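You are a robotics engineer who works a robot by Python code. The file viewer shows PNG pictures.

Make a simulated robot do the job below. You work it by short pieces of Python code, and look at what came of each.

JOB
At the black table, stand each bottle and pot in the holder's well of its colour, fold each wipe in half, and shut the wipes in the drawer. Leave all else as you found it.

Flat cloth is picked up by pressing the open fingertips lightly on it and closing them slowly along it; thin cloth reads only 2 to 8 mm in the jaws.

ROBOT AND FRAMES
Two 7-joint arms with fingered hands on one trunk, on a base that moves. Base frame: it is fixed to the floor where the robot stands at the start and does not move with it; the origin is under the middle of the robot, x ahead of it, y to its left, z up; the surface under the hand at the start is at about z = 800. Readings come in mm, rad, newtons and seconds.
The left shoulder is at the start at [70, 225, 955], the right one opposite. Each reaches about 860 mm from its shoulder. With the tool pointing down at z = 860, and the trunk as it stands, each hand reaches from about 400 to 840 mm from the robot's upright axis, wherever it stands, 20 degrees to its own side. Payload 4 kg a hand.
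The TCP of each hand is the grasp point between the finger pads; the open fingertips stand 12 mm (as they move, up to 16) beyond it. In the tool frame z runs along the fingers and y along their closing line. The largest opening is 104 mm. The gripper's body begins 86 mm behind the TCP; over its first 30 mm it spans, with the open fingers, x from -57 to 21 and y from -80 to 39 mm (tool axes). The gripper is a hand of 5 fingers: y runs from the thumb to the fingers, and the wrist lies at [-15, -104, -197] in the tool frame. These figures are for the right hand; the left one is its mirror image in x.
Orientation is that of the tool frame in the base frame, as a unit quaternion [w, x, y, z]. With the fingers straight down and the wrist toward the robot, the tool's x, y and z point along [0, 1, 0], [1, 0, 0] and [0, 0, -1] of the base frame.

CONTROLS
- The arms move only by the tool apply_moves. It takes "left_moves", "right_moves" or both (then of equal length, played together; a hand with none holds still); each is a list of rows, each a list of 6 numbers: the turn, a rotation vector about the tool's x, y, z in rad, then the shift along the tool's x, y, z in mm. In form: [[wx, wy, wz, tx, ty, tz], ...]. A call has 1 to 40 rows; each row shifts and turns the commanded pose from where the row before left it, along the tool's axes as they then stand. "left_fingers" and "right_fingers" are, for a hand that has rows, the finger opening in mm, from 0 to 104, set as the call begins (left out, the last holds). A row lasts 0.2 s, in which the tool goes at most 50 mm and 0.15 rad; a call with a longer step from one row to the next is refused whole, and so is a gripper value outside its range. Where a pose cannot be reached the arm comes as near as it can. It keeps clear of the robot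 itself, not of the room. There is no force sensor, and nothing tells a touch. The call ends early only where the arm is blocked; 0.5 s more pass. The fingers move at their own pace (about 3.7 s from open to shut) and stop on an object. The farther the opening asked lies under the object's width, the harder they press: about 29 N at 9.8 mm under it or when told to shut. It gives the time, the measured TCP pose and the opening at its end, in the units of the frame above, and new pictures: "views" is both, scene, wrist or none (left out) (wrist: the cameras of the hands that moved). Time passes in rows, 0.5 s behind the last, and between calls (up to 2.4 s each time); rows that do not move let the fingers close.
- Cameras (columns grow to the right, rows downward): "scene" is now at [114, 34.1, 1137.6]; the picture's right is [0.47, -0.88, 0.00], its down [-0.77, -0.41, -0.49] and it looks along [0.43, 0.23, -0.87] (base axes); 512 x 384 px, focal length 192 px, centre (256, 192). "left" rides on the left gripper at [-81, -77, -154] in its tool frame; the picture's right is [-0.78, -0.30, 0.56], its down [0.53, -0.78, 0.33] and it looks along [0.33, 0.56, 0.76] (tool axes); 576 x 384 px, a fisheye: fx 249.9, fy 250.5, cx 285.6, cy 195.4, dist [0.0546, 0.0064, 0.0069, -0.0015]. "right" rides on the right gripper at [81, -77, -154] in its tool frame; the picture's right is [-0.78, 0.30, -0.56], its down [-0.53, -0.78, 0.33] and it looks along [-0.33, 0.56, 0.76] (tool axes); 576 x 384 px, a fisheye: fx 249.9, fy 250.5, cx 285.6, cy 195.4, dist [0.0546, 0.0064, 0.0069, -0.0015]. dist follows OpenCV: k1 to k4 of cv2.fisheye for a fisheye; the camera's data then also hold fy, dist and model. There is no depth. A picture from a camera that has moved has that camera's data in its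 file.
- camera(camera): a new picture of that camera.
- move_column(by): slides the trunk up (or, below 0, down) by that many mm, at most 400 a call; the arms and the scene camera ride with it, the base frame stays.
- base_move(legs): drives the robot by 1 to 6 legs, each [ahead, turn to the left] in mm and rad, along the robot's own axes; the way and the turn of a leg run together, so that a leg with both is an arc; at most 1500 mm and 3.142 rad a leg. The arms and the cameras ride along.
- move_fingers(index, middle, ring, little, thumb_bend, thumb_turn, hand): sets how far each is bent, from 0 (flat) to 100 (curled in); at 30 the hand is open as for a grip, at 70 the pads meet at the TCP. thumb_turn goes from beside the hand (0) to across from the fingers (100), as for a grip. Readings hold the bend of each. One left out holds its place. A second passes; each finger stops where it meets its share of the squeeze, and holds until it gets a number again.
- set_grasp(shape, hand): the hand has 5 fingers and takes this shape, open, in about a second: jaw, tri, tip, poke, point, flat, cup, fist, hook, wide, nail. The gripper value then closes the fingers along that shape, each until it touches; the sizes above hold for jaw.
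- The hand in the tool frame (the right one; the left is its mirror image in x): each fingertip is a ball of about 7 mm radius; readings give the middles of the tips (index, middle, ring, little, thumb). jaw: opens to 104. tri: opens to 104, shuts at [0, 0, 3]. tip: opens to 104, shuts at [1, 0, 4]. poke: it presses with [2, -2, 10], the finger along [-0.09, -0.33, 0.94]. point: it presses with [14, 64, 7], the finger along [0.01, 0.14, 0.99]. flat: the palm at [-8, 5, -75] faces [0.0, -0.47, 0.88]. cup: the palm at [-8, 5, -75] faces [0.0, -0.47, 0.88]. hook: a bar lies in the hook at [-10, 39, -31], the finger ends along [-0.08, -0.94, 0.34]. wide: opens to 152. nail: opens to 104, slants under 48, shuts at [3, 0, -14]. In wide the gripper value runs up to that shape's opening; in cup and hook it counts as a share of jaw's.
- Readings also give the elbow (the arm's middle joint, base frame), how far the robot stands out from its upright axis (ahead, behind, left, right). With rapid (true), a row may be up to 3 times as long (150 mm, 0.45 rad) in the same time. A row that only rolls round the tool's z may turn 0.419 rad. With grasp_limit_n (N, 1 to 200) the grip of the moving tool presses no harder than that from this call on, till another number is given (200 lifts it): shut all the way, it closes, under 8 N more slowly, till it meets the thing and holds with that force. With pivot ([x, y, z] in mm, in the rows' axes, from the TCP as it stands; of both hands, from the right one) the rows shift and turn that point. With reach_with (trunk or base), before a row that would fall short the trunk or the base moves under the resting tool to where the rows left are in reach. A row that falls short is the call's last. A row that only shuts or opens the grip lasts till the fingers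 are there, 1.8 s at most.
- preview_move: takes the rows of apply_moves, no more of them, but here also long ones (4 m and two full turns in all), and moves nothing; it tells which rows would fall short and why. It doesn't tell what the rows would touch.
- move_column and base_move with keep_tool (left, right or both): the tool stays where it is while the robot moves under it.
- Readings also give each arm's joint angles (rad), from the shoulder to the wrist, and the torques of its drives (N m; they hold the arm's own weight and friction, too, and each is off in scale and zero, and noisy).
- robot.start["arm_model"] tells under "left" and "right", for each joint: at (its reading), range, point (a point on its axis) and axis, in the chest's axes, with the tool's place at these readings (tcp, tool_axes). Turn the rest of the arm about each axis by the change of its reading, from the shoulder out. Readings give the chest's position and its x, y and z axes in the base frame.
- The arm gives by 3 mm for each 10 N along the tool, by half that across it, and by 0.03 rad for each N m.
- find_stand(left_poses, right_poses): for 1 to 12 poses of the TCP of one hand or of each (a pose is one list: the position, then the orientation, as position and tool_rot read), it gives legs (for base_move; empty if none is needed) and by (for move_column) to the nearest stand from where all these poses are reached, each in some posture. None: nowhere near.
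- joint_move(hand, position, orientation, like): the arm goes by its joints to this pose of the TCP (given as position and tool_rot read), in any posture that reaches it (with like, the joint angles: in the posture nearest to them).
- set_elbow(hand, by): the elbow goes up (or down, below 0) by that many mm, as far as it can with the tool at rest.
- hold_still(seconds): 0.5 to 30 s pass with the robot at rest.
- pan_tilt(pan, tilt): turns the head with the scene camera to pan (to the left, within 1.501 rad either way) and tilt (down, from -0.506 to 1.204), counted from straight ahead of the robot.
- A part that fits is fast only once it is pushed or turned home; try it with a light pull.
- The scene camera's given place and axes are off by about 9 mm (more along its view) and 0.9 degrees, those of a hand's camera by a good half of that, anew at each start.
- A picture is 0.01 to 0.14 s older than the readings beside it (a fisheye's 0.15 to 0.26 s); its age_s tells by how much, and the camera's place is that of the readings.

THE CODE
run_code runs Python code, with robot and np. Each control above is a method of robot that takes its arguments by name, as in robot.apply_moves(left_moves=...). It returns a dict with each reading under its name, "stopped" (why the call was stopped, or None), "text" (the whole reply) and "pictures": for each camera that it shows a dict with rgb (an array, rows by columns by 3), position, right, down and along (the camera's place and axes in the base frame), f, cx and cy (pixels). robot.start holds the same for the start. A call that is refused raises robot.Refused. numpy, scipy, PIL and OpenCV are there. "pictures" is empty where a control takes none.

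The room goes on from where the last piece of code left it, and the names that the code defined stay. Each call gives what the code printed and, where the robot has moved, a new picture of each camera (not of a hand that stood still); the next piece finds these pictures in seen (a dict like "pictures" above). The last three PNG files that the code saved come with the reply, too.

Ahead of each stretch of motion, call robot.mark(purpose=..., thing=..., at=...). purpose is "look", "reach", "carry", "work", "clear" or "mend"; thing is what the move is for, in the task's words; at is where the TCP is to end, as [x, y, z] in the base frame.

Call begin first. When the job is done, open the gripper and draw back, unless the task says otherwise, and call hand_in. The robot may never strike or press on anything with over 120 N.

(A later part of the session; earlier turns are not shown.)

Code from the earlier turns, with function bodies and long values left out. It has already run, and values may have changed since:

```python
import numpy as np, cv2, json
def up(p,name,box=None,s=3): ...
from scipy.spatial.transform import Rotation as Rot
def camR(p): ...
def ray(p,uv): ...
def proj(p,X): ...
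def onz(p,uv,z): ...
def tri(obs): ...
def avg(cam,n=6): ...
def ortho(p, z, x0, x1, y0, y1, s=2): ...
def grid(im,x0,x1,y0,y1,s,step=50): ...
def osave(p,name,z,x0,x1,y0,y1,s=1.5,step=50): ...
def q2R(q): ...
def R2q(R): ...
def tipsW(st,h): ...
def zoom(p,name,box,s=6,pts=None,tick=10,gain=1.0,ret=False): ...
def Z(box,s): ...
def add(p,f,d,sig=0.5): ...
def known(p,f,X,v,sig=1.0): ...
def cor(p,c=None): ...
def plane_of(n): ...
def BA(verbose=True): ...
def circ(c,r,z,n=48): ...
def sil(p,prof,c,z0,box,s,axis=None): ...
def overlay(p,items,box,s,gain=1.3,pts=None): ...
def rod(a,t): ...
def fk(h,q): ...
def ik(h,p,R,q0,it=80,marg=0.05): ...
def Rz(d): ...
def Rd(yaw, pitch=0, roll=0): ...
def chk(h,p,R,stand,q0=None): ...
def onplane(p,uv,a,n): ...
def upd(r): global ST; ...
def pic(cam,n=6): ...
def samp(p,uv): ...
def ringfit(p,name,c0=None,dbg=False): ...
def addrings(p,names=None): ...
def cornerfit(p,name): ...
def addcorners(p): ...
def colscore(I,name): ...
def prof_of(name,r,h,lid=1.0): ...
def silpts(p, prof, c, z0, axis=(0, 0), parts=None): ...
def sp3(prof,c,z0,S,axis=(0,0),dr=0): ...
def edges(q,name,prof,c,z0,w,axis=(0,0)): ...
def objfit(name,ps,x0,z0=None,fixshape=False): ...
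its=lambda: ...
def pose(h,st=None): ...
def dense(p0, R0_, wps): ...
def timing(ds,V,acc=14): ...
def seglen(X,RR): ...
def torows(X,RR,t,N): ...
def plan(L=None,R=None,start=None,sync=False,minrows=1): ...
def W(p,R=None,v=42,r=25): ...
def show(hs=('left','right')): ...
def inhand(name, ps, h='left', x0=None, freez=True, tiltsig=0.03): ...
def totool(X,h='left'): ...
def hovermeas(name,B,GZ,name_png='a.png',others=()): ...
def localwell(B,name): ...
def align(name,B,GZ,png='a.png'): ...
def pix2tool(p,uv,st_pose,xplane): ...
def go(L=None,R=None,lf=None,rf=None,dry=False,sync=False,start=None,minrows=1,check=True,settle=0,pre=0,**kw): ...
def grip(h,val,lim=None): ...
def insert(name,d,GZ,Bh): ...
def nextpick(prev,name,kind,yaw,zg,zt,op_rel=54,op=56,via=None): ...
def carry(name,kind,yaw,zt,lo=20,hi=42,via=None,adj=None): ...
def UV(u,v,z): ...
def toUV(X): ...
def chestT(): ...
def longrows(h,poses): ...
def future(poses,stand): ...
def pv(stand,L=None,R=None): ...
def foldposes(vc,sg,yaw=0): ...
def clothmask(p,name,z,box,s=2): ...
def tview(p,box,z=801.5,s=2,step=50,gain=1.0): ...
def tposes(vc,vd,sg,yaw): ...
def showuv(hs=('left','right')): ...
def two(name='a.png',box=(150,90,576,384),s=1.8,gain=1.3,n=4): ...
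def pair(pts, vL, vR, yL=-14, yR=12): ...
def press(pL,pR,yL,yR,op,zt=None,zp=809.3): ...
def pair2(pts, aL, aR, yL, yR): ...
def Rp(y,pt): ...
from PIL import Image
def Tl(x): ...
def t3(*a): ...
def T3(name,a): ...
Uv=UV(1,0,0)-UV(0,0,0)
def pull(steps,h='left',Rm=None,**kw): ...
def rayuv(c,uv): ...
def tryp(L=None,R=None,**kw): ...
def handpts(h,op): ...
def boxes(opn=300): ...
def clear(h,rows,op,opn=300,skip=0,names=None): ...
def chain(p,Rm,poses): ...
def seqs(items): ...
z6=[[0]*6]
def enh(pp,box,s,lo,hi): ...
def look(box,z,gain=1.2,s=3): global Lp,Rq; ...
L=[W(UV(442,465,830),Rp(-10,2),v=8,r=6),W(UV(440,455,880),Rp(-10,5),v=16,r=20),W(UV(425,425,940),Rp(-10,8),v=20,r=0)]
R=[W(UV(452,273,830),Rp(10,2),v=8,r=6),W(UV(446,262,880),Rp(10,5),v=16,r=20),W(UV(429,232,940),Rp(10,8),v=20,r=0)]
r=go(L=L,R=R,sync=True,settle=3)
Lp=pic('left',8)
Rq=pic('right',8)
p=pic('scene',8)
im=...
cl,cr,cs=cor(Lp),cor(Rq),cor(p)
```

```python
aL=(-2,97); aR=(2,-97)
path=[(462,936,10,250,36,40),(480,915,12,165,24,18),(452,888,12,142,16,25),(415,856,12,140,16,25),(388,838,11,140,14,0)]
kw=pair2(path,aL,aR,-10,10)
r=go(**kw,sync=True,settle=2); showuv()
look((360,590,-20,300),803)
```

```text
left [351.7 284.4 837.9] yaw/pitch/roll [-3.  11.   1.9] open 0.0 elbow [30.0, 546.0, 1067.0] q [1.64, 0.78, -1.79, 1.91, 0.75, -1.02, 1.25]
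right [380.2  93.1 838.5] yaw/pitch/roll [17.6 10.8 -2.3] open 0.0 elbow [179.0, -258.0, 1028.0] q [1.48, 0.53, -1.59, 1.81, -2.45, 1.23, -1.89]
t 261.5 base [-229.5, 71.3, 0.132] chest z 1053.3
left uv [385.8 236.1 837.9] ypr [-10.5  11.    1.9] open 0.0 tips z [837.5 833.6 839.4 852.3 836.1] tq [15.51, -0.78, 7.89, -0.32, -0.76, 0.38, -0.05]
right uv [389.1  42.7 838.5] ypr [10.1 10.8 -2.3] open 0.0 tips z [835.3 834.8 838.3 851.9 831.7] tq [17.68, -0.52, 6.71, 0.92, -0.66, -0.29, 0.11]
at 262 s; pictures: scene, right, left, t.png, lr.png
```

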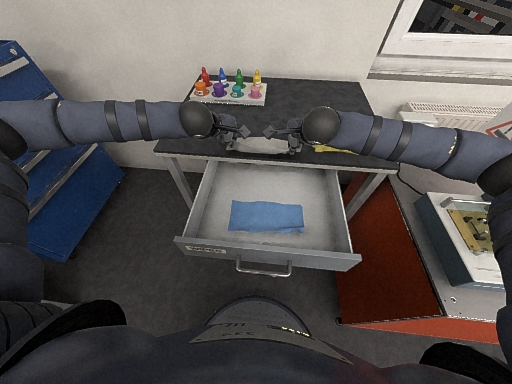

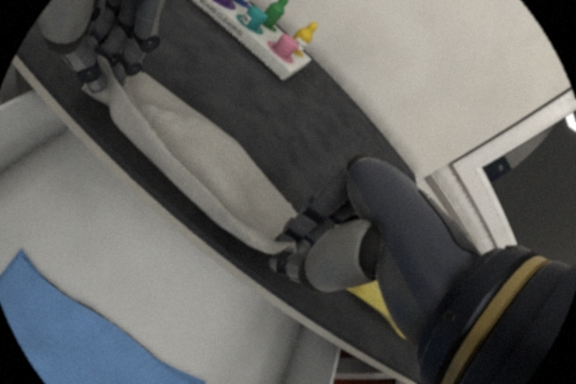

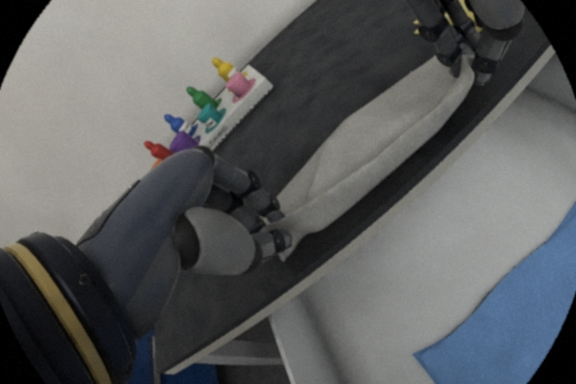

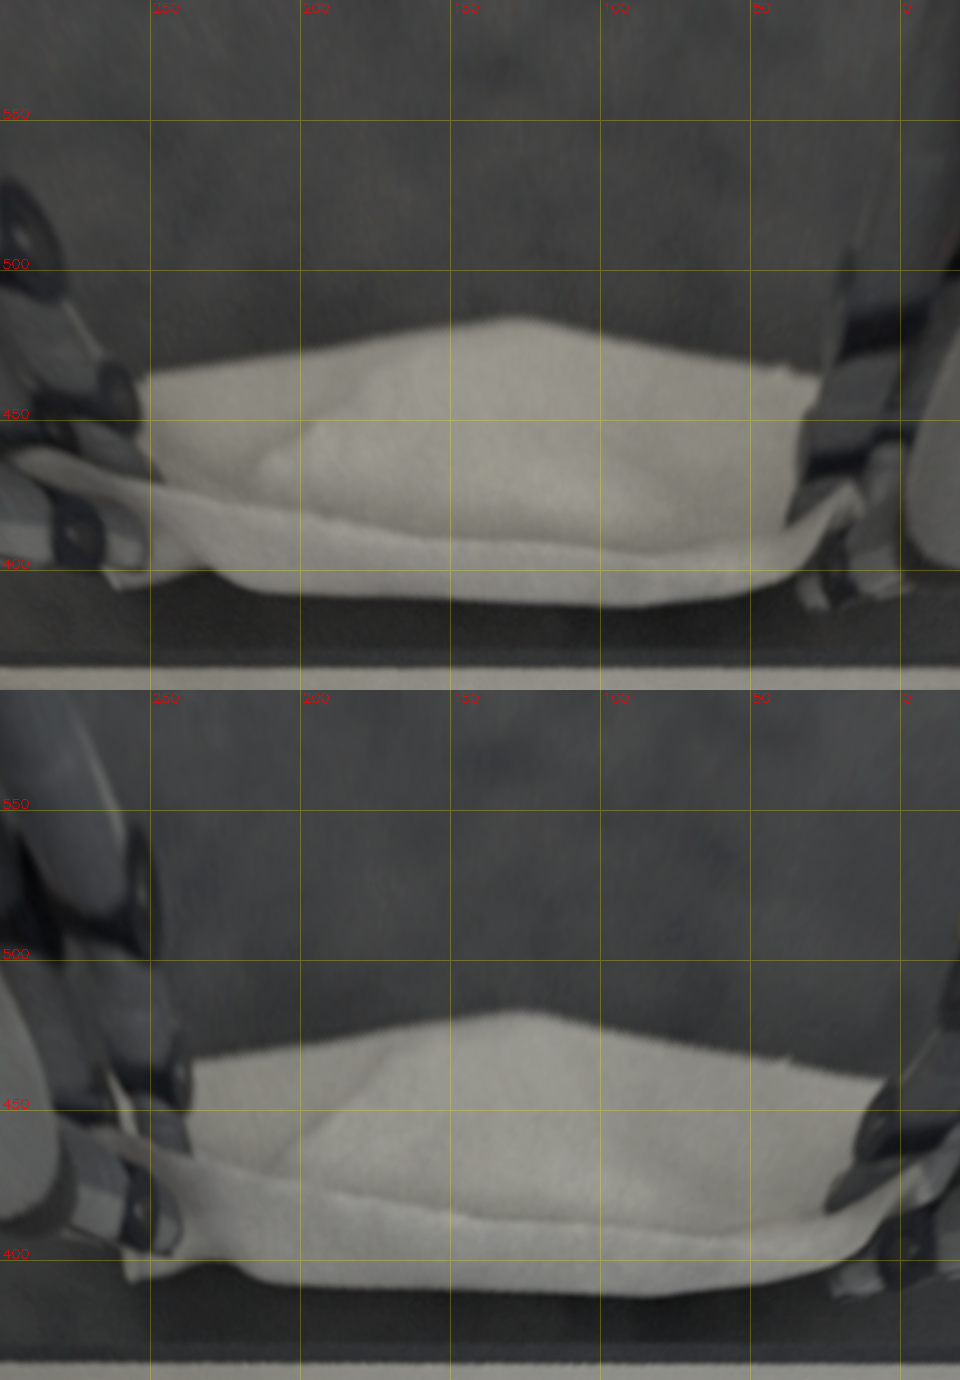

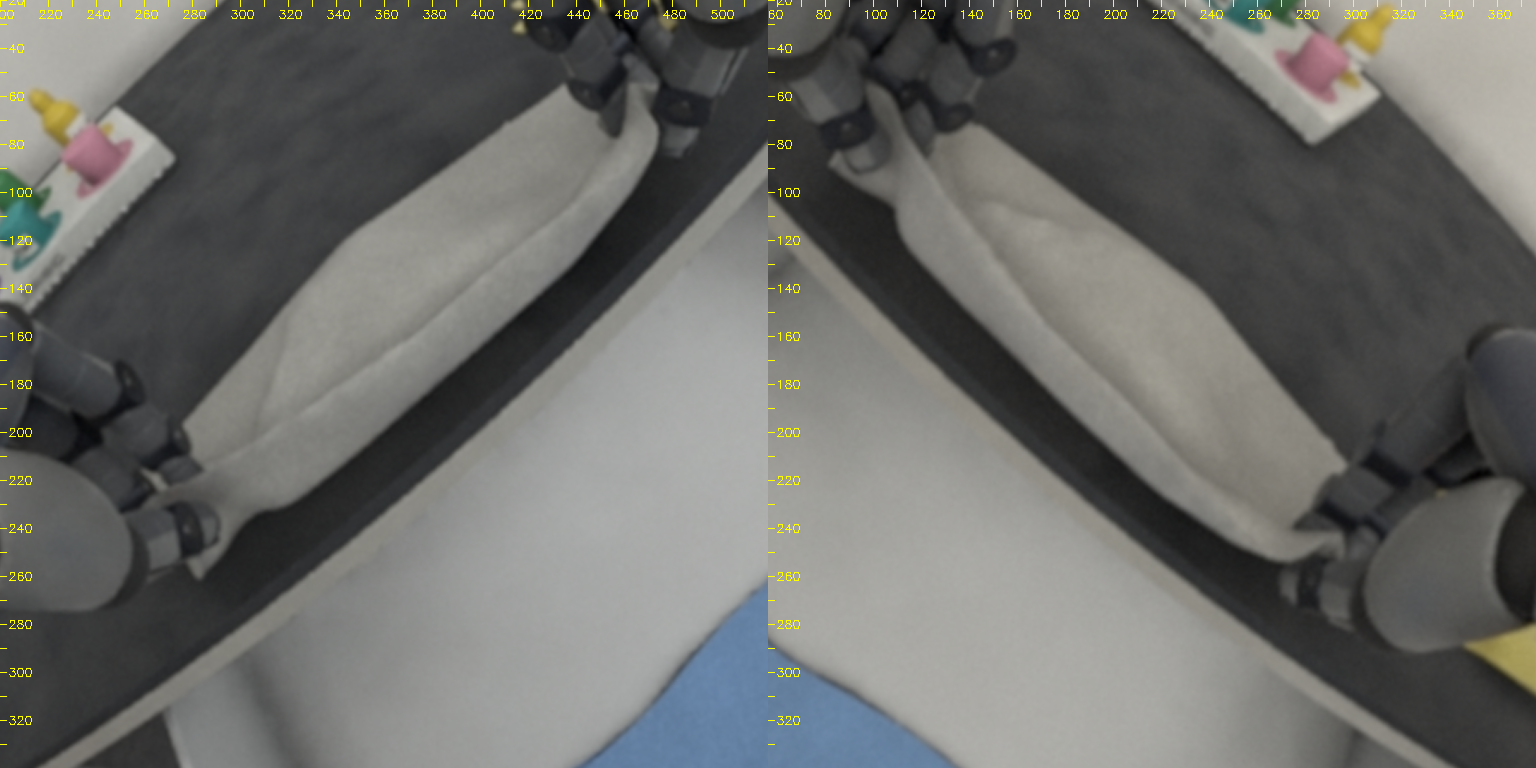

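```python
Lp=pic('left',16); Rq=pic('right',16); p=pic('scene',16)
Image.fromarray(enh(Lp,(250,105,380,275),6,60,160)).save('l.png')
Image.fromarray(enh(Rq,(70,50,240,170),6,60,160)).save('r.png')
zoom(p,'s.png',(205,120,315,170),s=10,gain=1.2)
```

```text
at 262 s; pictures: l.png, r.png, s.png
```

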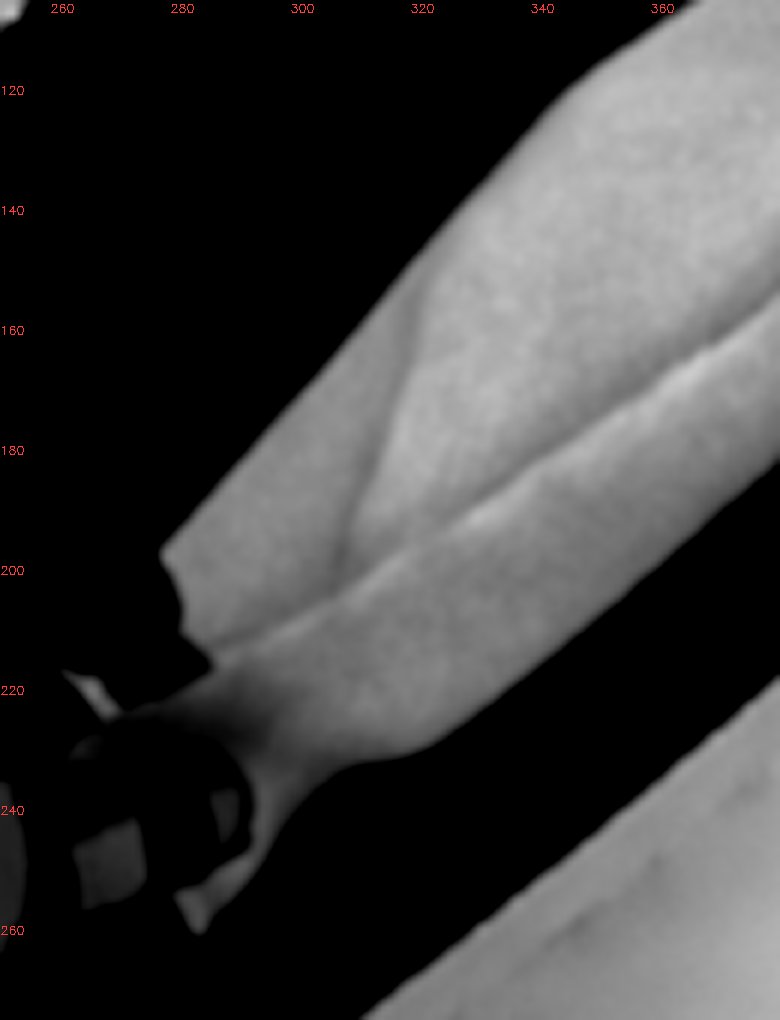

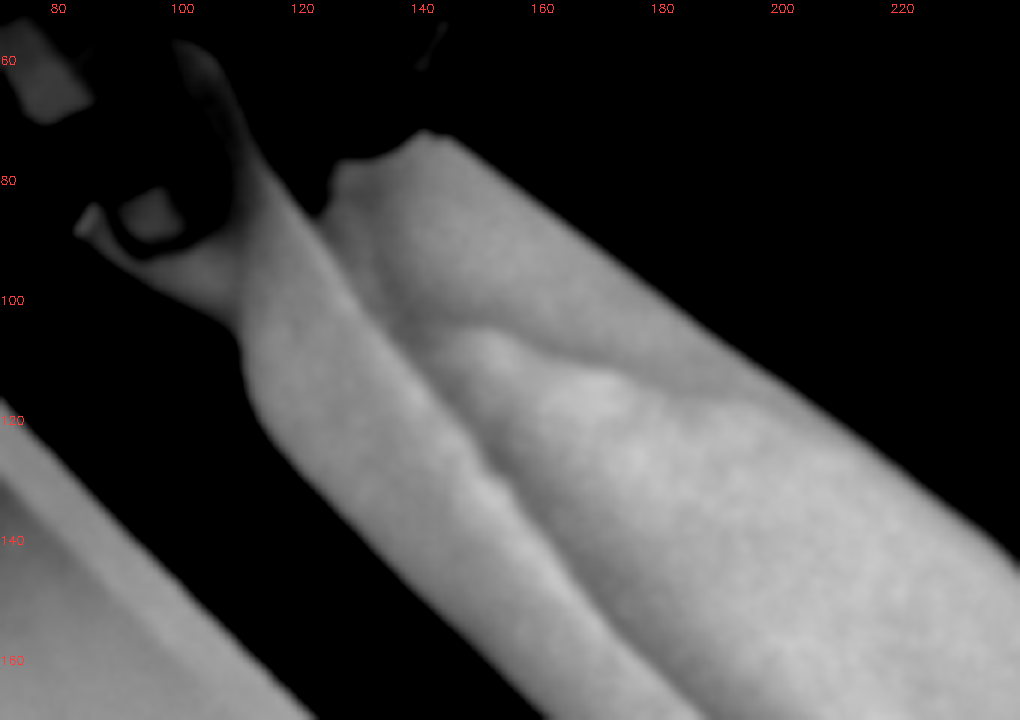

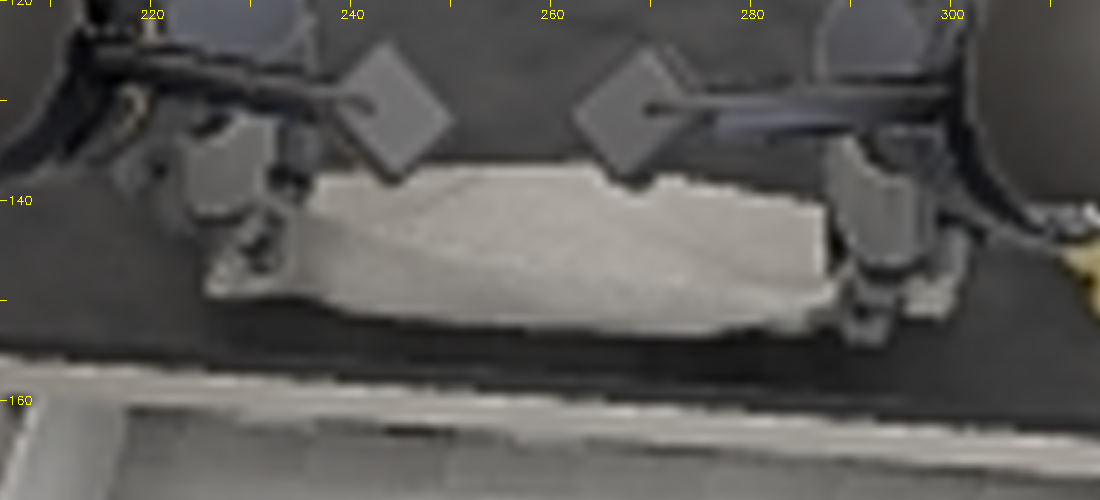

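```python
Vv=UV(0,1,0)-UV(0,0,0)
def pairR(u,v,z,d,roll,y,pt,sp=30,r=20):
    M=Rot.from_rotvec(-np.radians(roll)*Uv).as_matrix()   # right end up for roll>0
    C=UV(u,v,z)
    return W(C+M@(Vv*d)-2*Uv,M@Rp(-y,pt),v=sp,r=r),W(C-M@(Vv*d)+2*Uv,M@Rp(y,pt),v=sp,r=r)
for roll,zc in ((35,995),(25,985)):
    ws=[pairR(400,140,890,96,0,10,10,20,20),pairR(440,140,950,92,roll*0.3,13,10,30,30),pairR(470,140,zc,84,roll,18,10,26,0)]
    L=[w[0] for w in ws]; R=[w[1] for w in ws]
    print(roll,tryp(L=L,R=R,sync=True))
    pl=plan(L,R,None,True,1)
    RL=Rot.from_rotvec(-np.radians(roll)*Uv).as_matrix()@Rp(-18,10); RR=Rot.from_rotvec(-np.radians(roll)*Uv).as_matrix()@Rp(18,10)
    sl=[[0,0,0]+(RL.T@(Uv*s)).tolist() for s in (40,-40,-40,40)]; sr=[[0,0,0]+(RR.T@(Uv*s)).tolist() for s in (40,-40,-40,40)]
    print(robot.preview_move(left_moves=pl['left'][0]+sl,right_moves=pl['right'][0]+sr)['text'][:700])
```

```text
35 (13, 'every row is in reach')
every row is in reach
left fingertips at the last pose, as now bent (base frame): [[450.0, 263.0, 952.0], [442.0, 276.0, 938.0], [445.0, 292.0, 934.0], [447.0, 311.0, 937.0], [436.0, 266.0, 946.0]]
right fingertips at the last pose, as now bent (base frame): [[462.0, 132.0, 1039.0], [467.0, 121.0, 1046.0], [471.0, 111.0, 1059.0], [474.0, 109.0, 1077.0], [449.0, 122.0, 1041.0]]
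25 (12, 'every row is in reach')
every row is in reach
left fingertips at the last pose, as now bent (base frame): [[449.0, 269.0, 952.0], [441.0, 285.0, 941.0], [444.0, 301.0, 940.0], [446.0, 319.0, 947.0], [435.0, 273.0, 948.0]]
right fingertips at the last pose, as now bent (base frame): [[462.0, 125.0, 1016.0], [467.0, 113.0, 1021.0], [472.0, 102.0, 1032.0], [476.0, 96.0, 1050.0], [450.0, 116.0, 1017.0]]
at 262 s; pictures: scene
```

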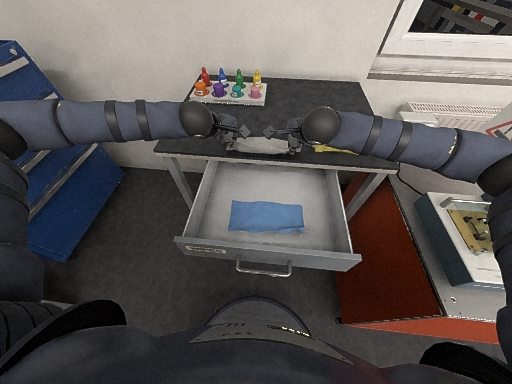

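```python
robot.mark(purpose='mend',thing='white wipe',at=[float(x) for x in UV(468,209,947)])
roll,zc=35,995
ws=[pairR(400,140,890,96,0,10,10,20,20),pairR(440,140,950,92,roll*0.3,13,10,30,30),pairR(470,140,zc,84,roll,18,10,26,0)]
r=go(L=[w[0] for w in ws],R=[w[1] for w in ws],sync=True,settle=2); showuv()
def look3(sbox=(200,50,320,160),n=8):
    global Lp,Rq,p
    Lp=pic('left',n); Rq=pic('right',n); p=pic('scene',n)
    im=np.hstack([zoom(Lp,'x',(200,20,520,384),s=2.4,gain=1.2,ret=True),zoom(Rq,'x',(56,20,376,384),s=2.4,gain=1.2,ret=True)])
    Image.fromarray(np.asarray(im).astype(np.uint8)).save('lr.png')
    zoom(p,'s.png',sbox,s=8,gain=1.1)
look3()
```

```text
left [437.2 269.  946.9] yaw/pitch/roll [ -1.7  18.3 -31.8] open 0.0 elbow [26.0, 551.0, 1059.0] q [1.59, 0.8, -1.56, 1.53, 1.42, -0.5, 0.78]
right [ 459.8  131.7 1042.7] yaw/pitch/roll [ 28.   -2.5 -35.7] open 0.0 elbow [176.0, -90.0, 1164.0] q [1.91, 0.01, -1.61, 0.99, -2.07, 1.49, -2.76]
t 264.6 base [-229.5, 71.3, 0.132] chest z 1055.0
left uv [468.6 209.6 946.9] ypr [ -9.2  18.3 -31.8] open 0.0 tips z [951.5 937.3 933.8 937.1 946.4] tq [17.92, -0.35, 8.41, 0.1, -0.31, 1.19, 0.1]
right uv [ 473.1   70.6 1042.7] ypr [ 20.5  -2.5 -35.7] open 0.0 tips z [1038.7 1046.2 1057.7 1076.6 1040. ] tq [19.17, 1.91, 4.56, -1.01, -0.93, -0.42, 0.18]
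at 265 s; pictures: scene, right, left, lr.png, s.png
```

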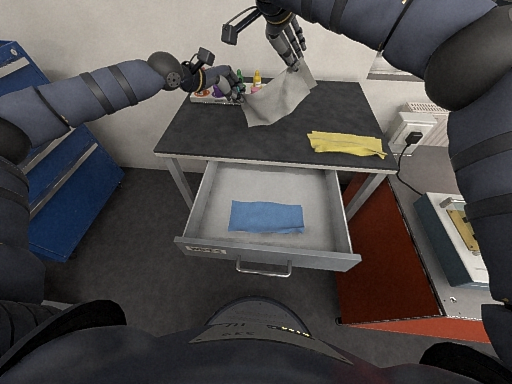

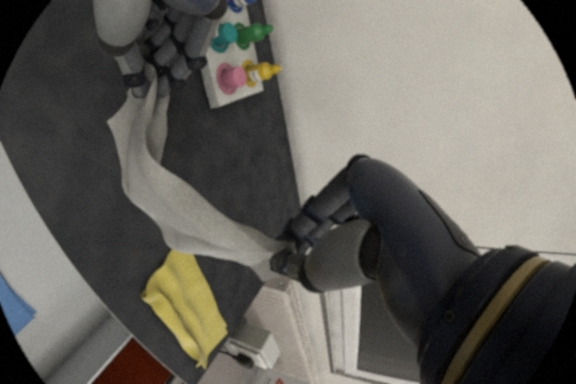

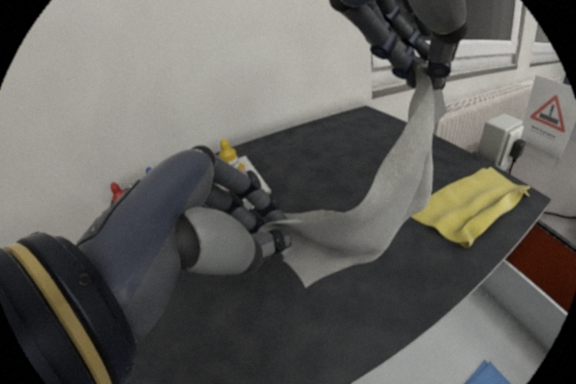

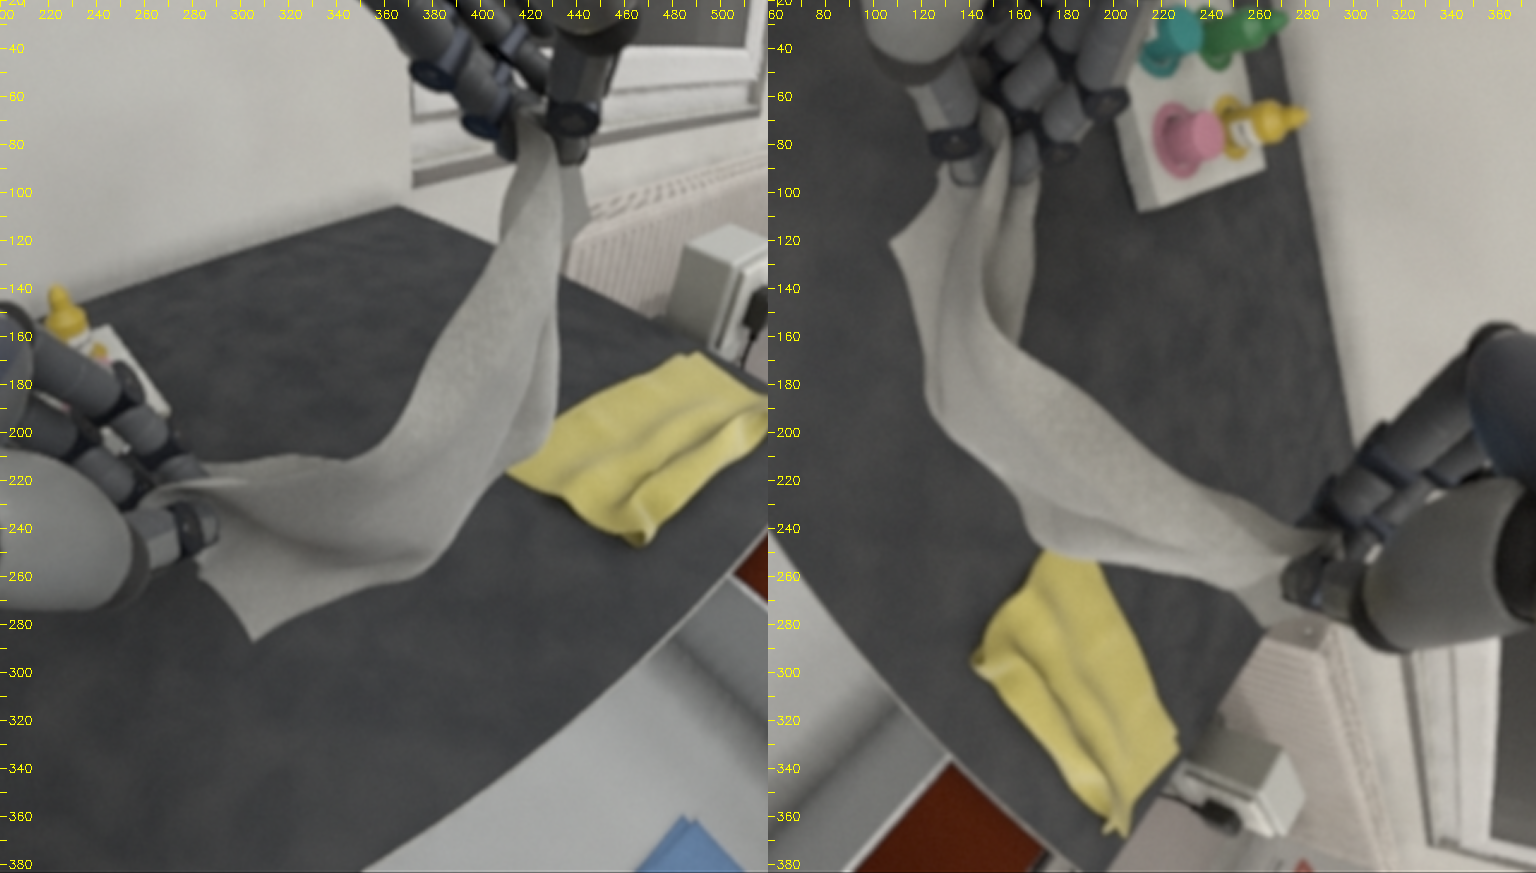

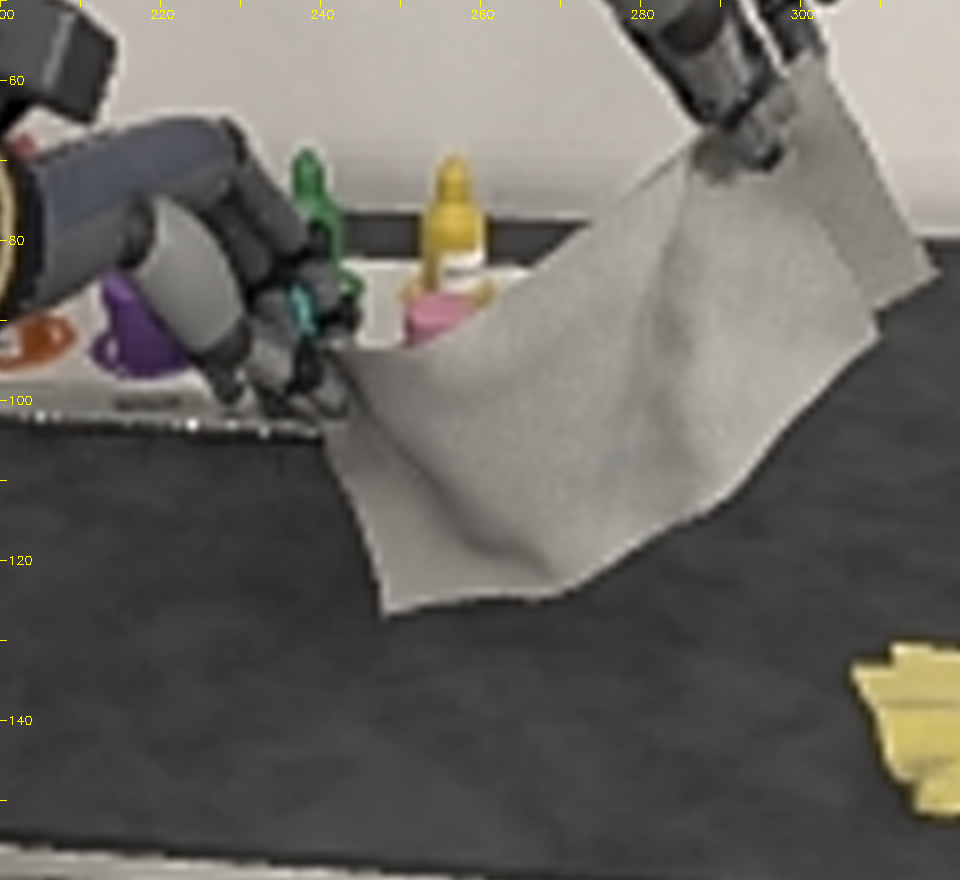

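```python
Mr=Rot.from_rotvec(-np.radians(roll)*Uv).as_matrix(); RL=Mr@Rp(-18,10); RR=Mr@Rp(18,10)
Zv=np.array([0,0,1.])
st=[(35,15),(-70,-30),(70,30),(-70,-30),(70,30),(-70,-30),(35,15),(0,0),(0,0),(0,0),(0,0)]
sl=[[0,0,0]+(RL.T@(Uv*a+Zv*b)).tolist() for a,b in st]; sr=[[0,0,0]+(RR.T@(Uv*a+Zv*b)).tolist() for a,b in st]
t=robot.preview_move(left_moves=sl,right_moves=sr)['text']; print(t[:200])
if t.startswith('every'):
    r=upd(robot.apply_moves(left_moves=sl,right_moves=sr,rapid=True)); print(r['stopped']); showuv()
    look3()
```

```text
every row is in reach
left fingertips at the last pose, as now bent (base frame): [[450.0, 262.0, 952.0], [442.0, 276.0, 938.0], [445.0, 292.0, 934.0], [447.0, 310.0, 937.0], [437.0, 266.0, 947.0]]
ri
None
left uv [468.1 209.3 947.3] ypr [ -9.2  18.3 -31.8] open 0.0 tips z [951.9 937.7 934.2 937.5 946.8] tq [17.11, -0.43, 8.48, -0.62, -0.23, 1.22, 0.04]
right uv [ 472.4   69.9 1043.1] ypr [ 20.4  -2.5 -36. ] open 0.0 tips z [1039.1 1046.6 1058.3 1077.1 1040.4] tq [19.55, 2.04, 4.56, -0.95, -0.9, -0.33, 0.26]
at 270 s; pictures: scene, lr.png, s.png
```

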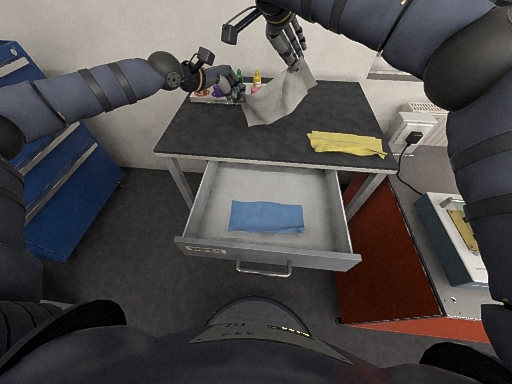

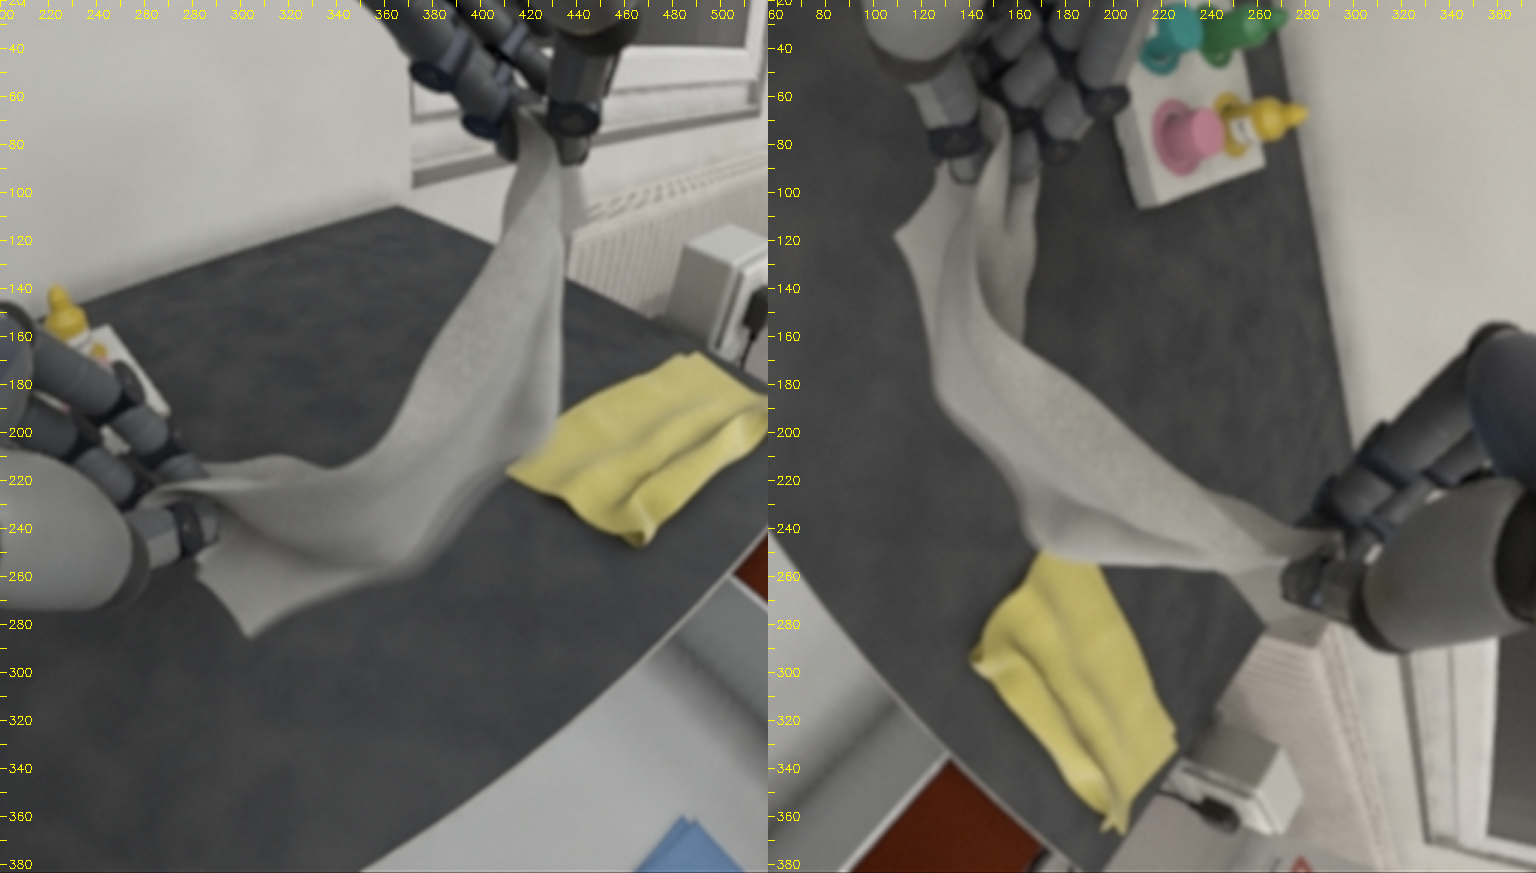

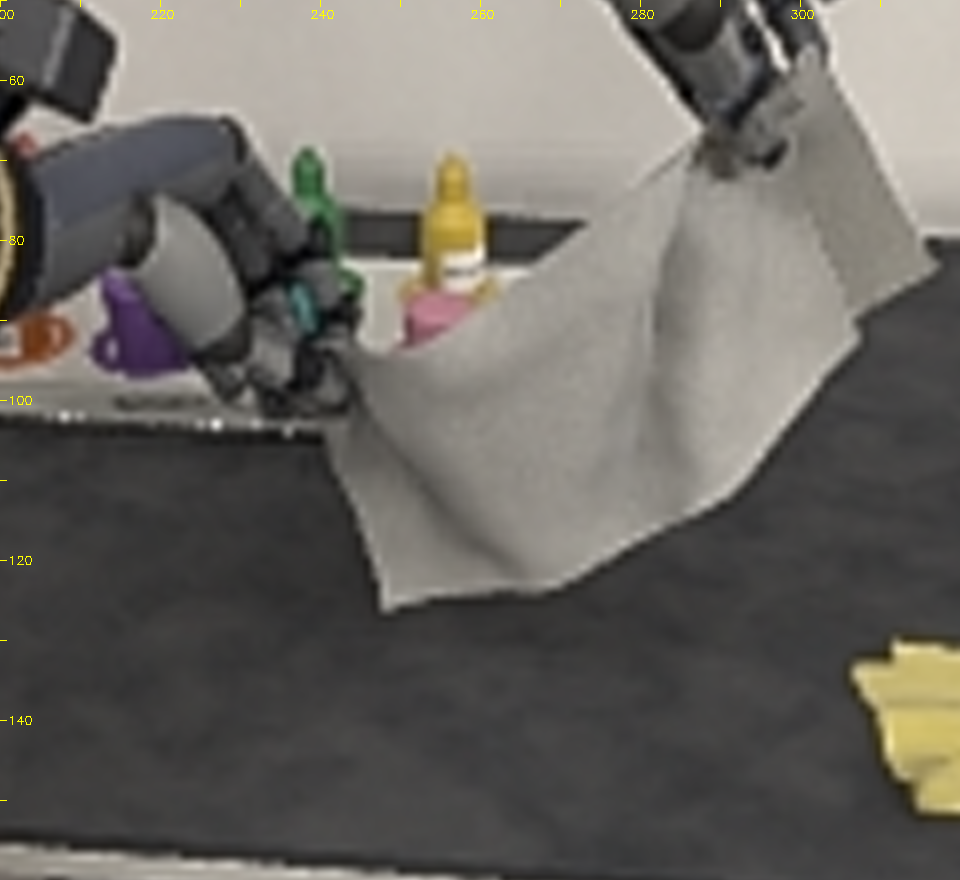

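```python
Lp=pic('left',20); Rq=pic('right',20); p=pic('scene',20)
Image.fromarray(enh(Lp,(255,180,400,300),7,50,160)).save('l.png')
Image.fromarray(enh(Rq,(95,55,205,215),6.5,50,160)).save('r.png')
Image.fromarray(enh(p,(230,80,290,135),16,70,190)).save('s.png')
```

```text
at 270 s; pictures: l.png, r.png, s.png
```

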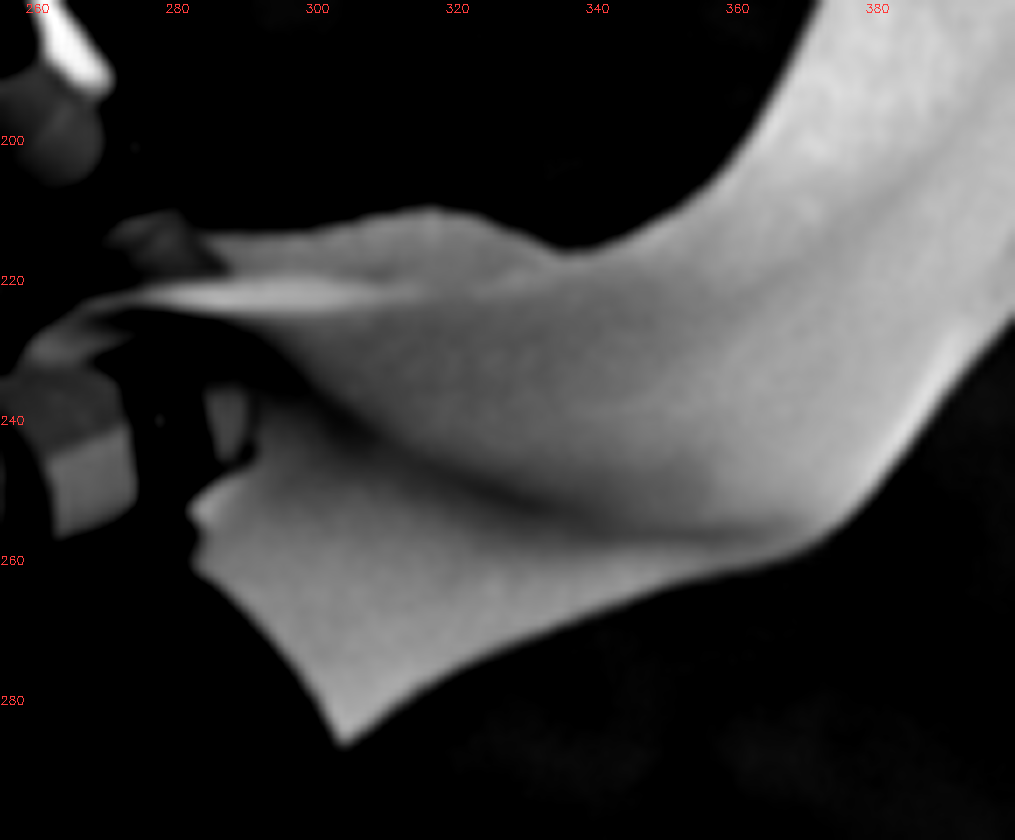

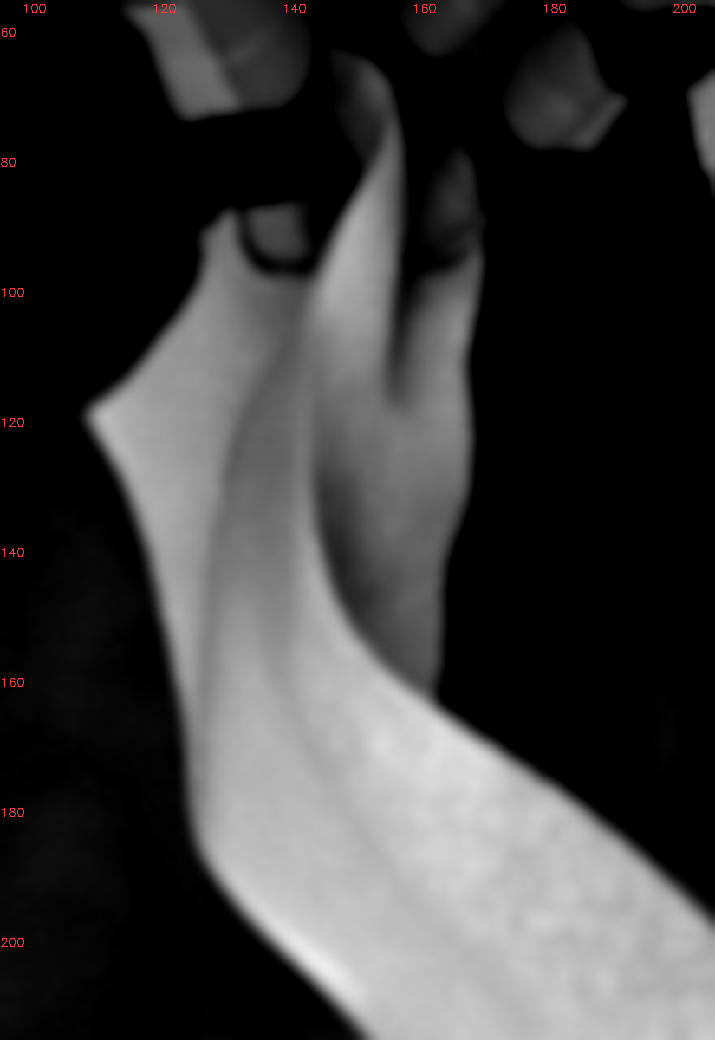

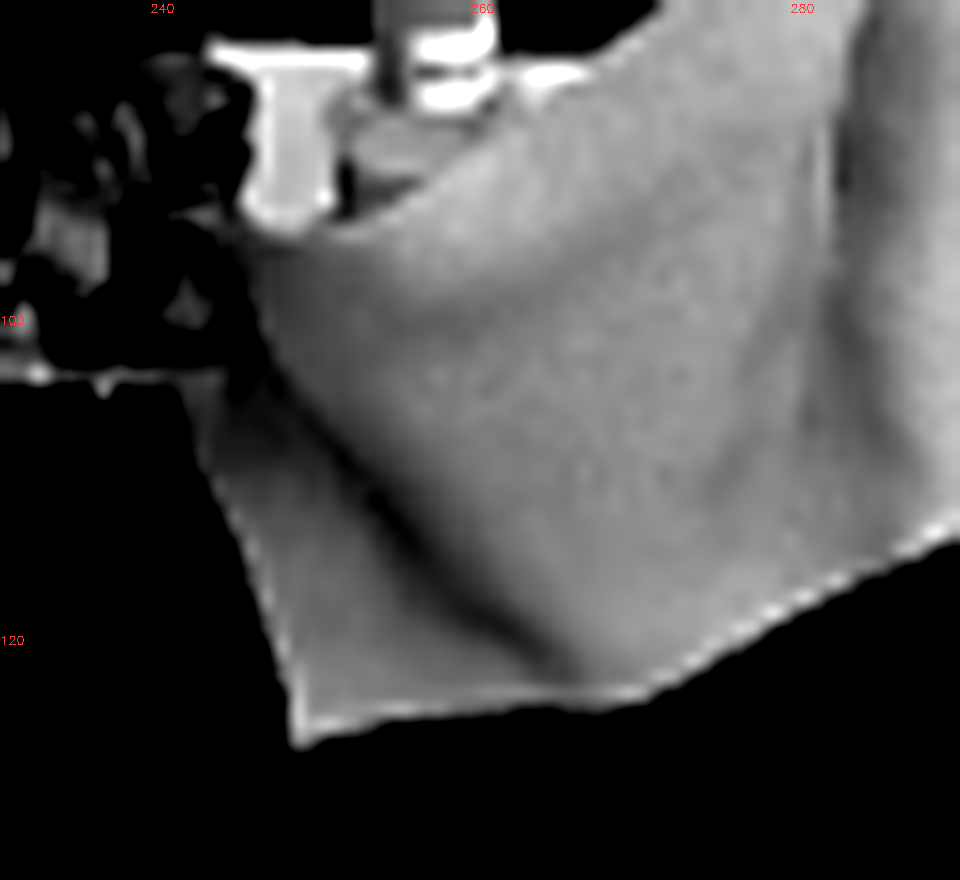

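```python
for pt in (-10,-5,0):
    ws=[pairR(452,150,950,94,8,12,5,28,25),pairR(440,155,912,96.5,0,10,0,18,15),pairR(475,158,880,96.5,0,10,pt/2,16,25),pairR(522,160,832,96.5,0,10,pt,15,15),pairR(545,160,821,96.5,0,10,pt,10,0)]
    L=[w[0] for w in ws]; R=[w[1] for w in ws]
    print(pt,tryp(L=L,R=R,sync=True))
```

```text
-10 (21, 'right hand would fall short: row 20, 21 (row 20: the arm is stretched; short by 5.0 mm and 0.0 rad; no clear posture reaches the last pose from here; it does with the base 100.0 mm ahead and 0.0 to the left; it does with the tool turned by [0.454, -0.244, -0.07] rad about the base axes; with reach_with the robot looks for a plac')
-5 (21, 'every row is in reach')
0 (21, 'every row is in reach')
at 270 s; pictures: scene
```

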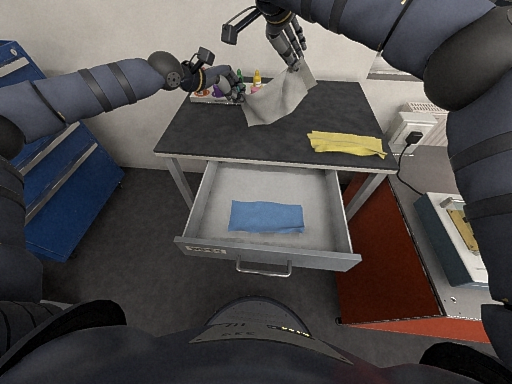

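```python
robot.mark(purpose='mend',thing='white wipe',at=[float(x) for x in UV(538,256,821)])
pt=-4
ws=[pairR(450,150,950,94,8,12,5,28,25),pairR(436,155,912,96.5,0,10,0,18,15),pairR(470,158,880,96.5,0,10,pt/2,16,25),pairR(517,160,832,96.5,0,10,pt,15,15),pairR(540,160,821,96.5,0,10,pt,10,0)]
r=go(L=[w[0] for w in ws],R=[w[1] for w in ws],sync=True,settle=2); showuv()
look((370,600,0,320),803)
```

```text
left [500.  324.7 820.3] yaw/pitch/roll [-2.9 -3.6 -0.5] open 0.0 elbow [113.0, 434.0, 1057.0] q [1.59, 0.35, -1.75, 0.84, 1.5, -0.9, 0.39]
right [529.3 135.  821. ] yaw/pitch/roll [17.7 -4.   0.9] open 0.0 elbow [193.0, -86.0, 1031.0] q [1.49, 0.0, -1.46, 0.54, -1.91, 1.02, -2.72]
t 274.2 base [-229.5, 71.3, 0.132] chest z 1053.7
left uv [538.1 256.7 820.3] ypr [-10.4  -3.6  -0.5] open 0.0 tips z [816.5 814.4 819.9 831.8 818.4] tq [21.89, 0.22, 5.44, -1.12, -0.43, 0.81, 0.07]
right uv [542.4  64.8 821. ] ypr [10.2 -4.   0.9] open 0.0 tips z [817.3 816.4 819.7 832.2 817.3] tq [21.97, 0.07, 2.54, 1.28, -0.21, -0.64, 0.17]
at 274 s; pictures: scene, right, left, t.png, lr.png
```

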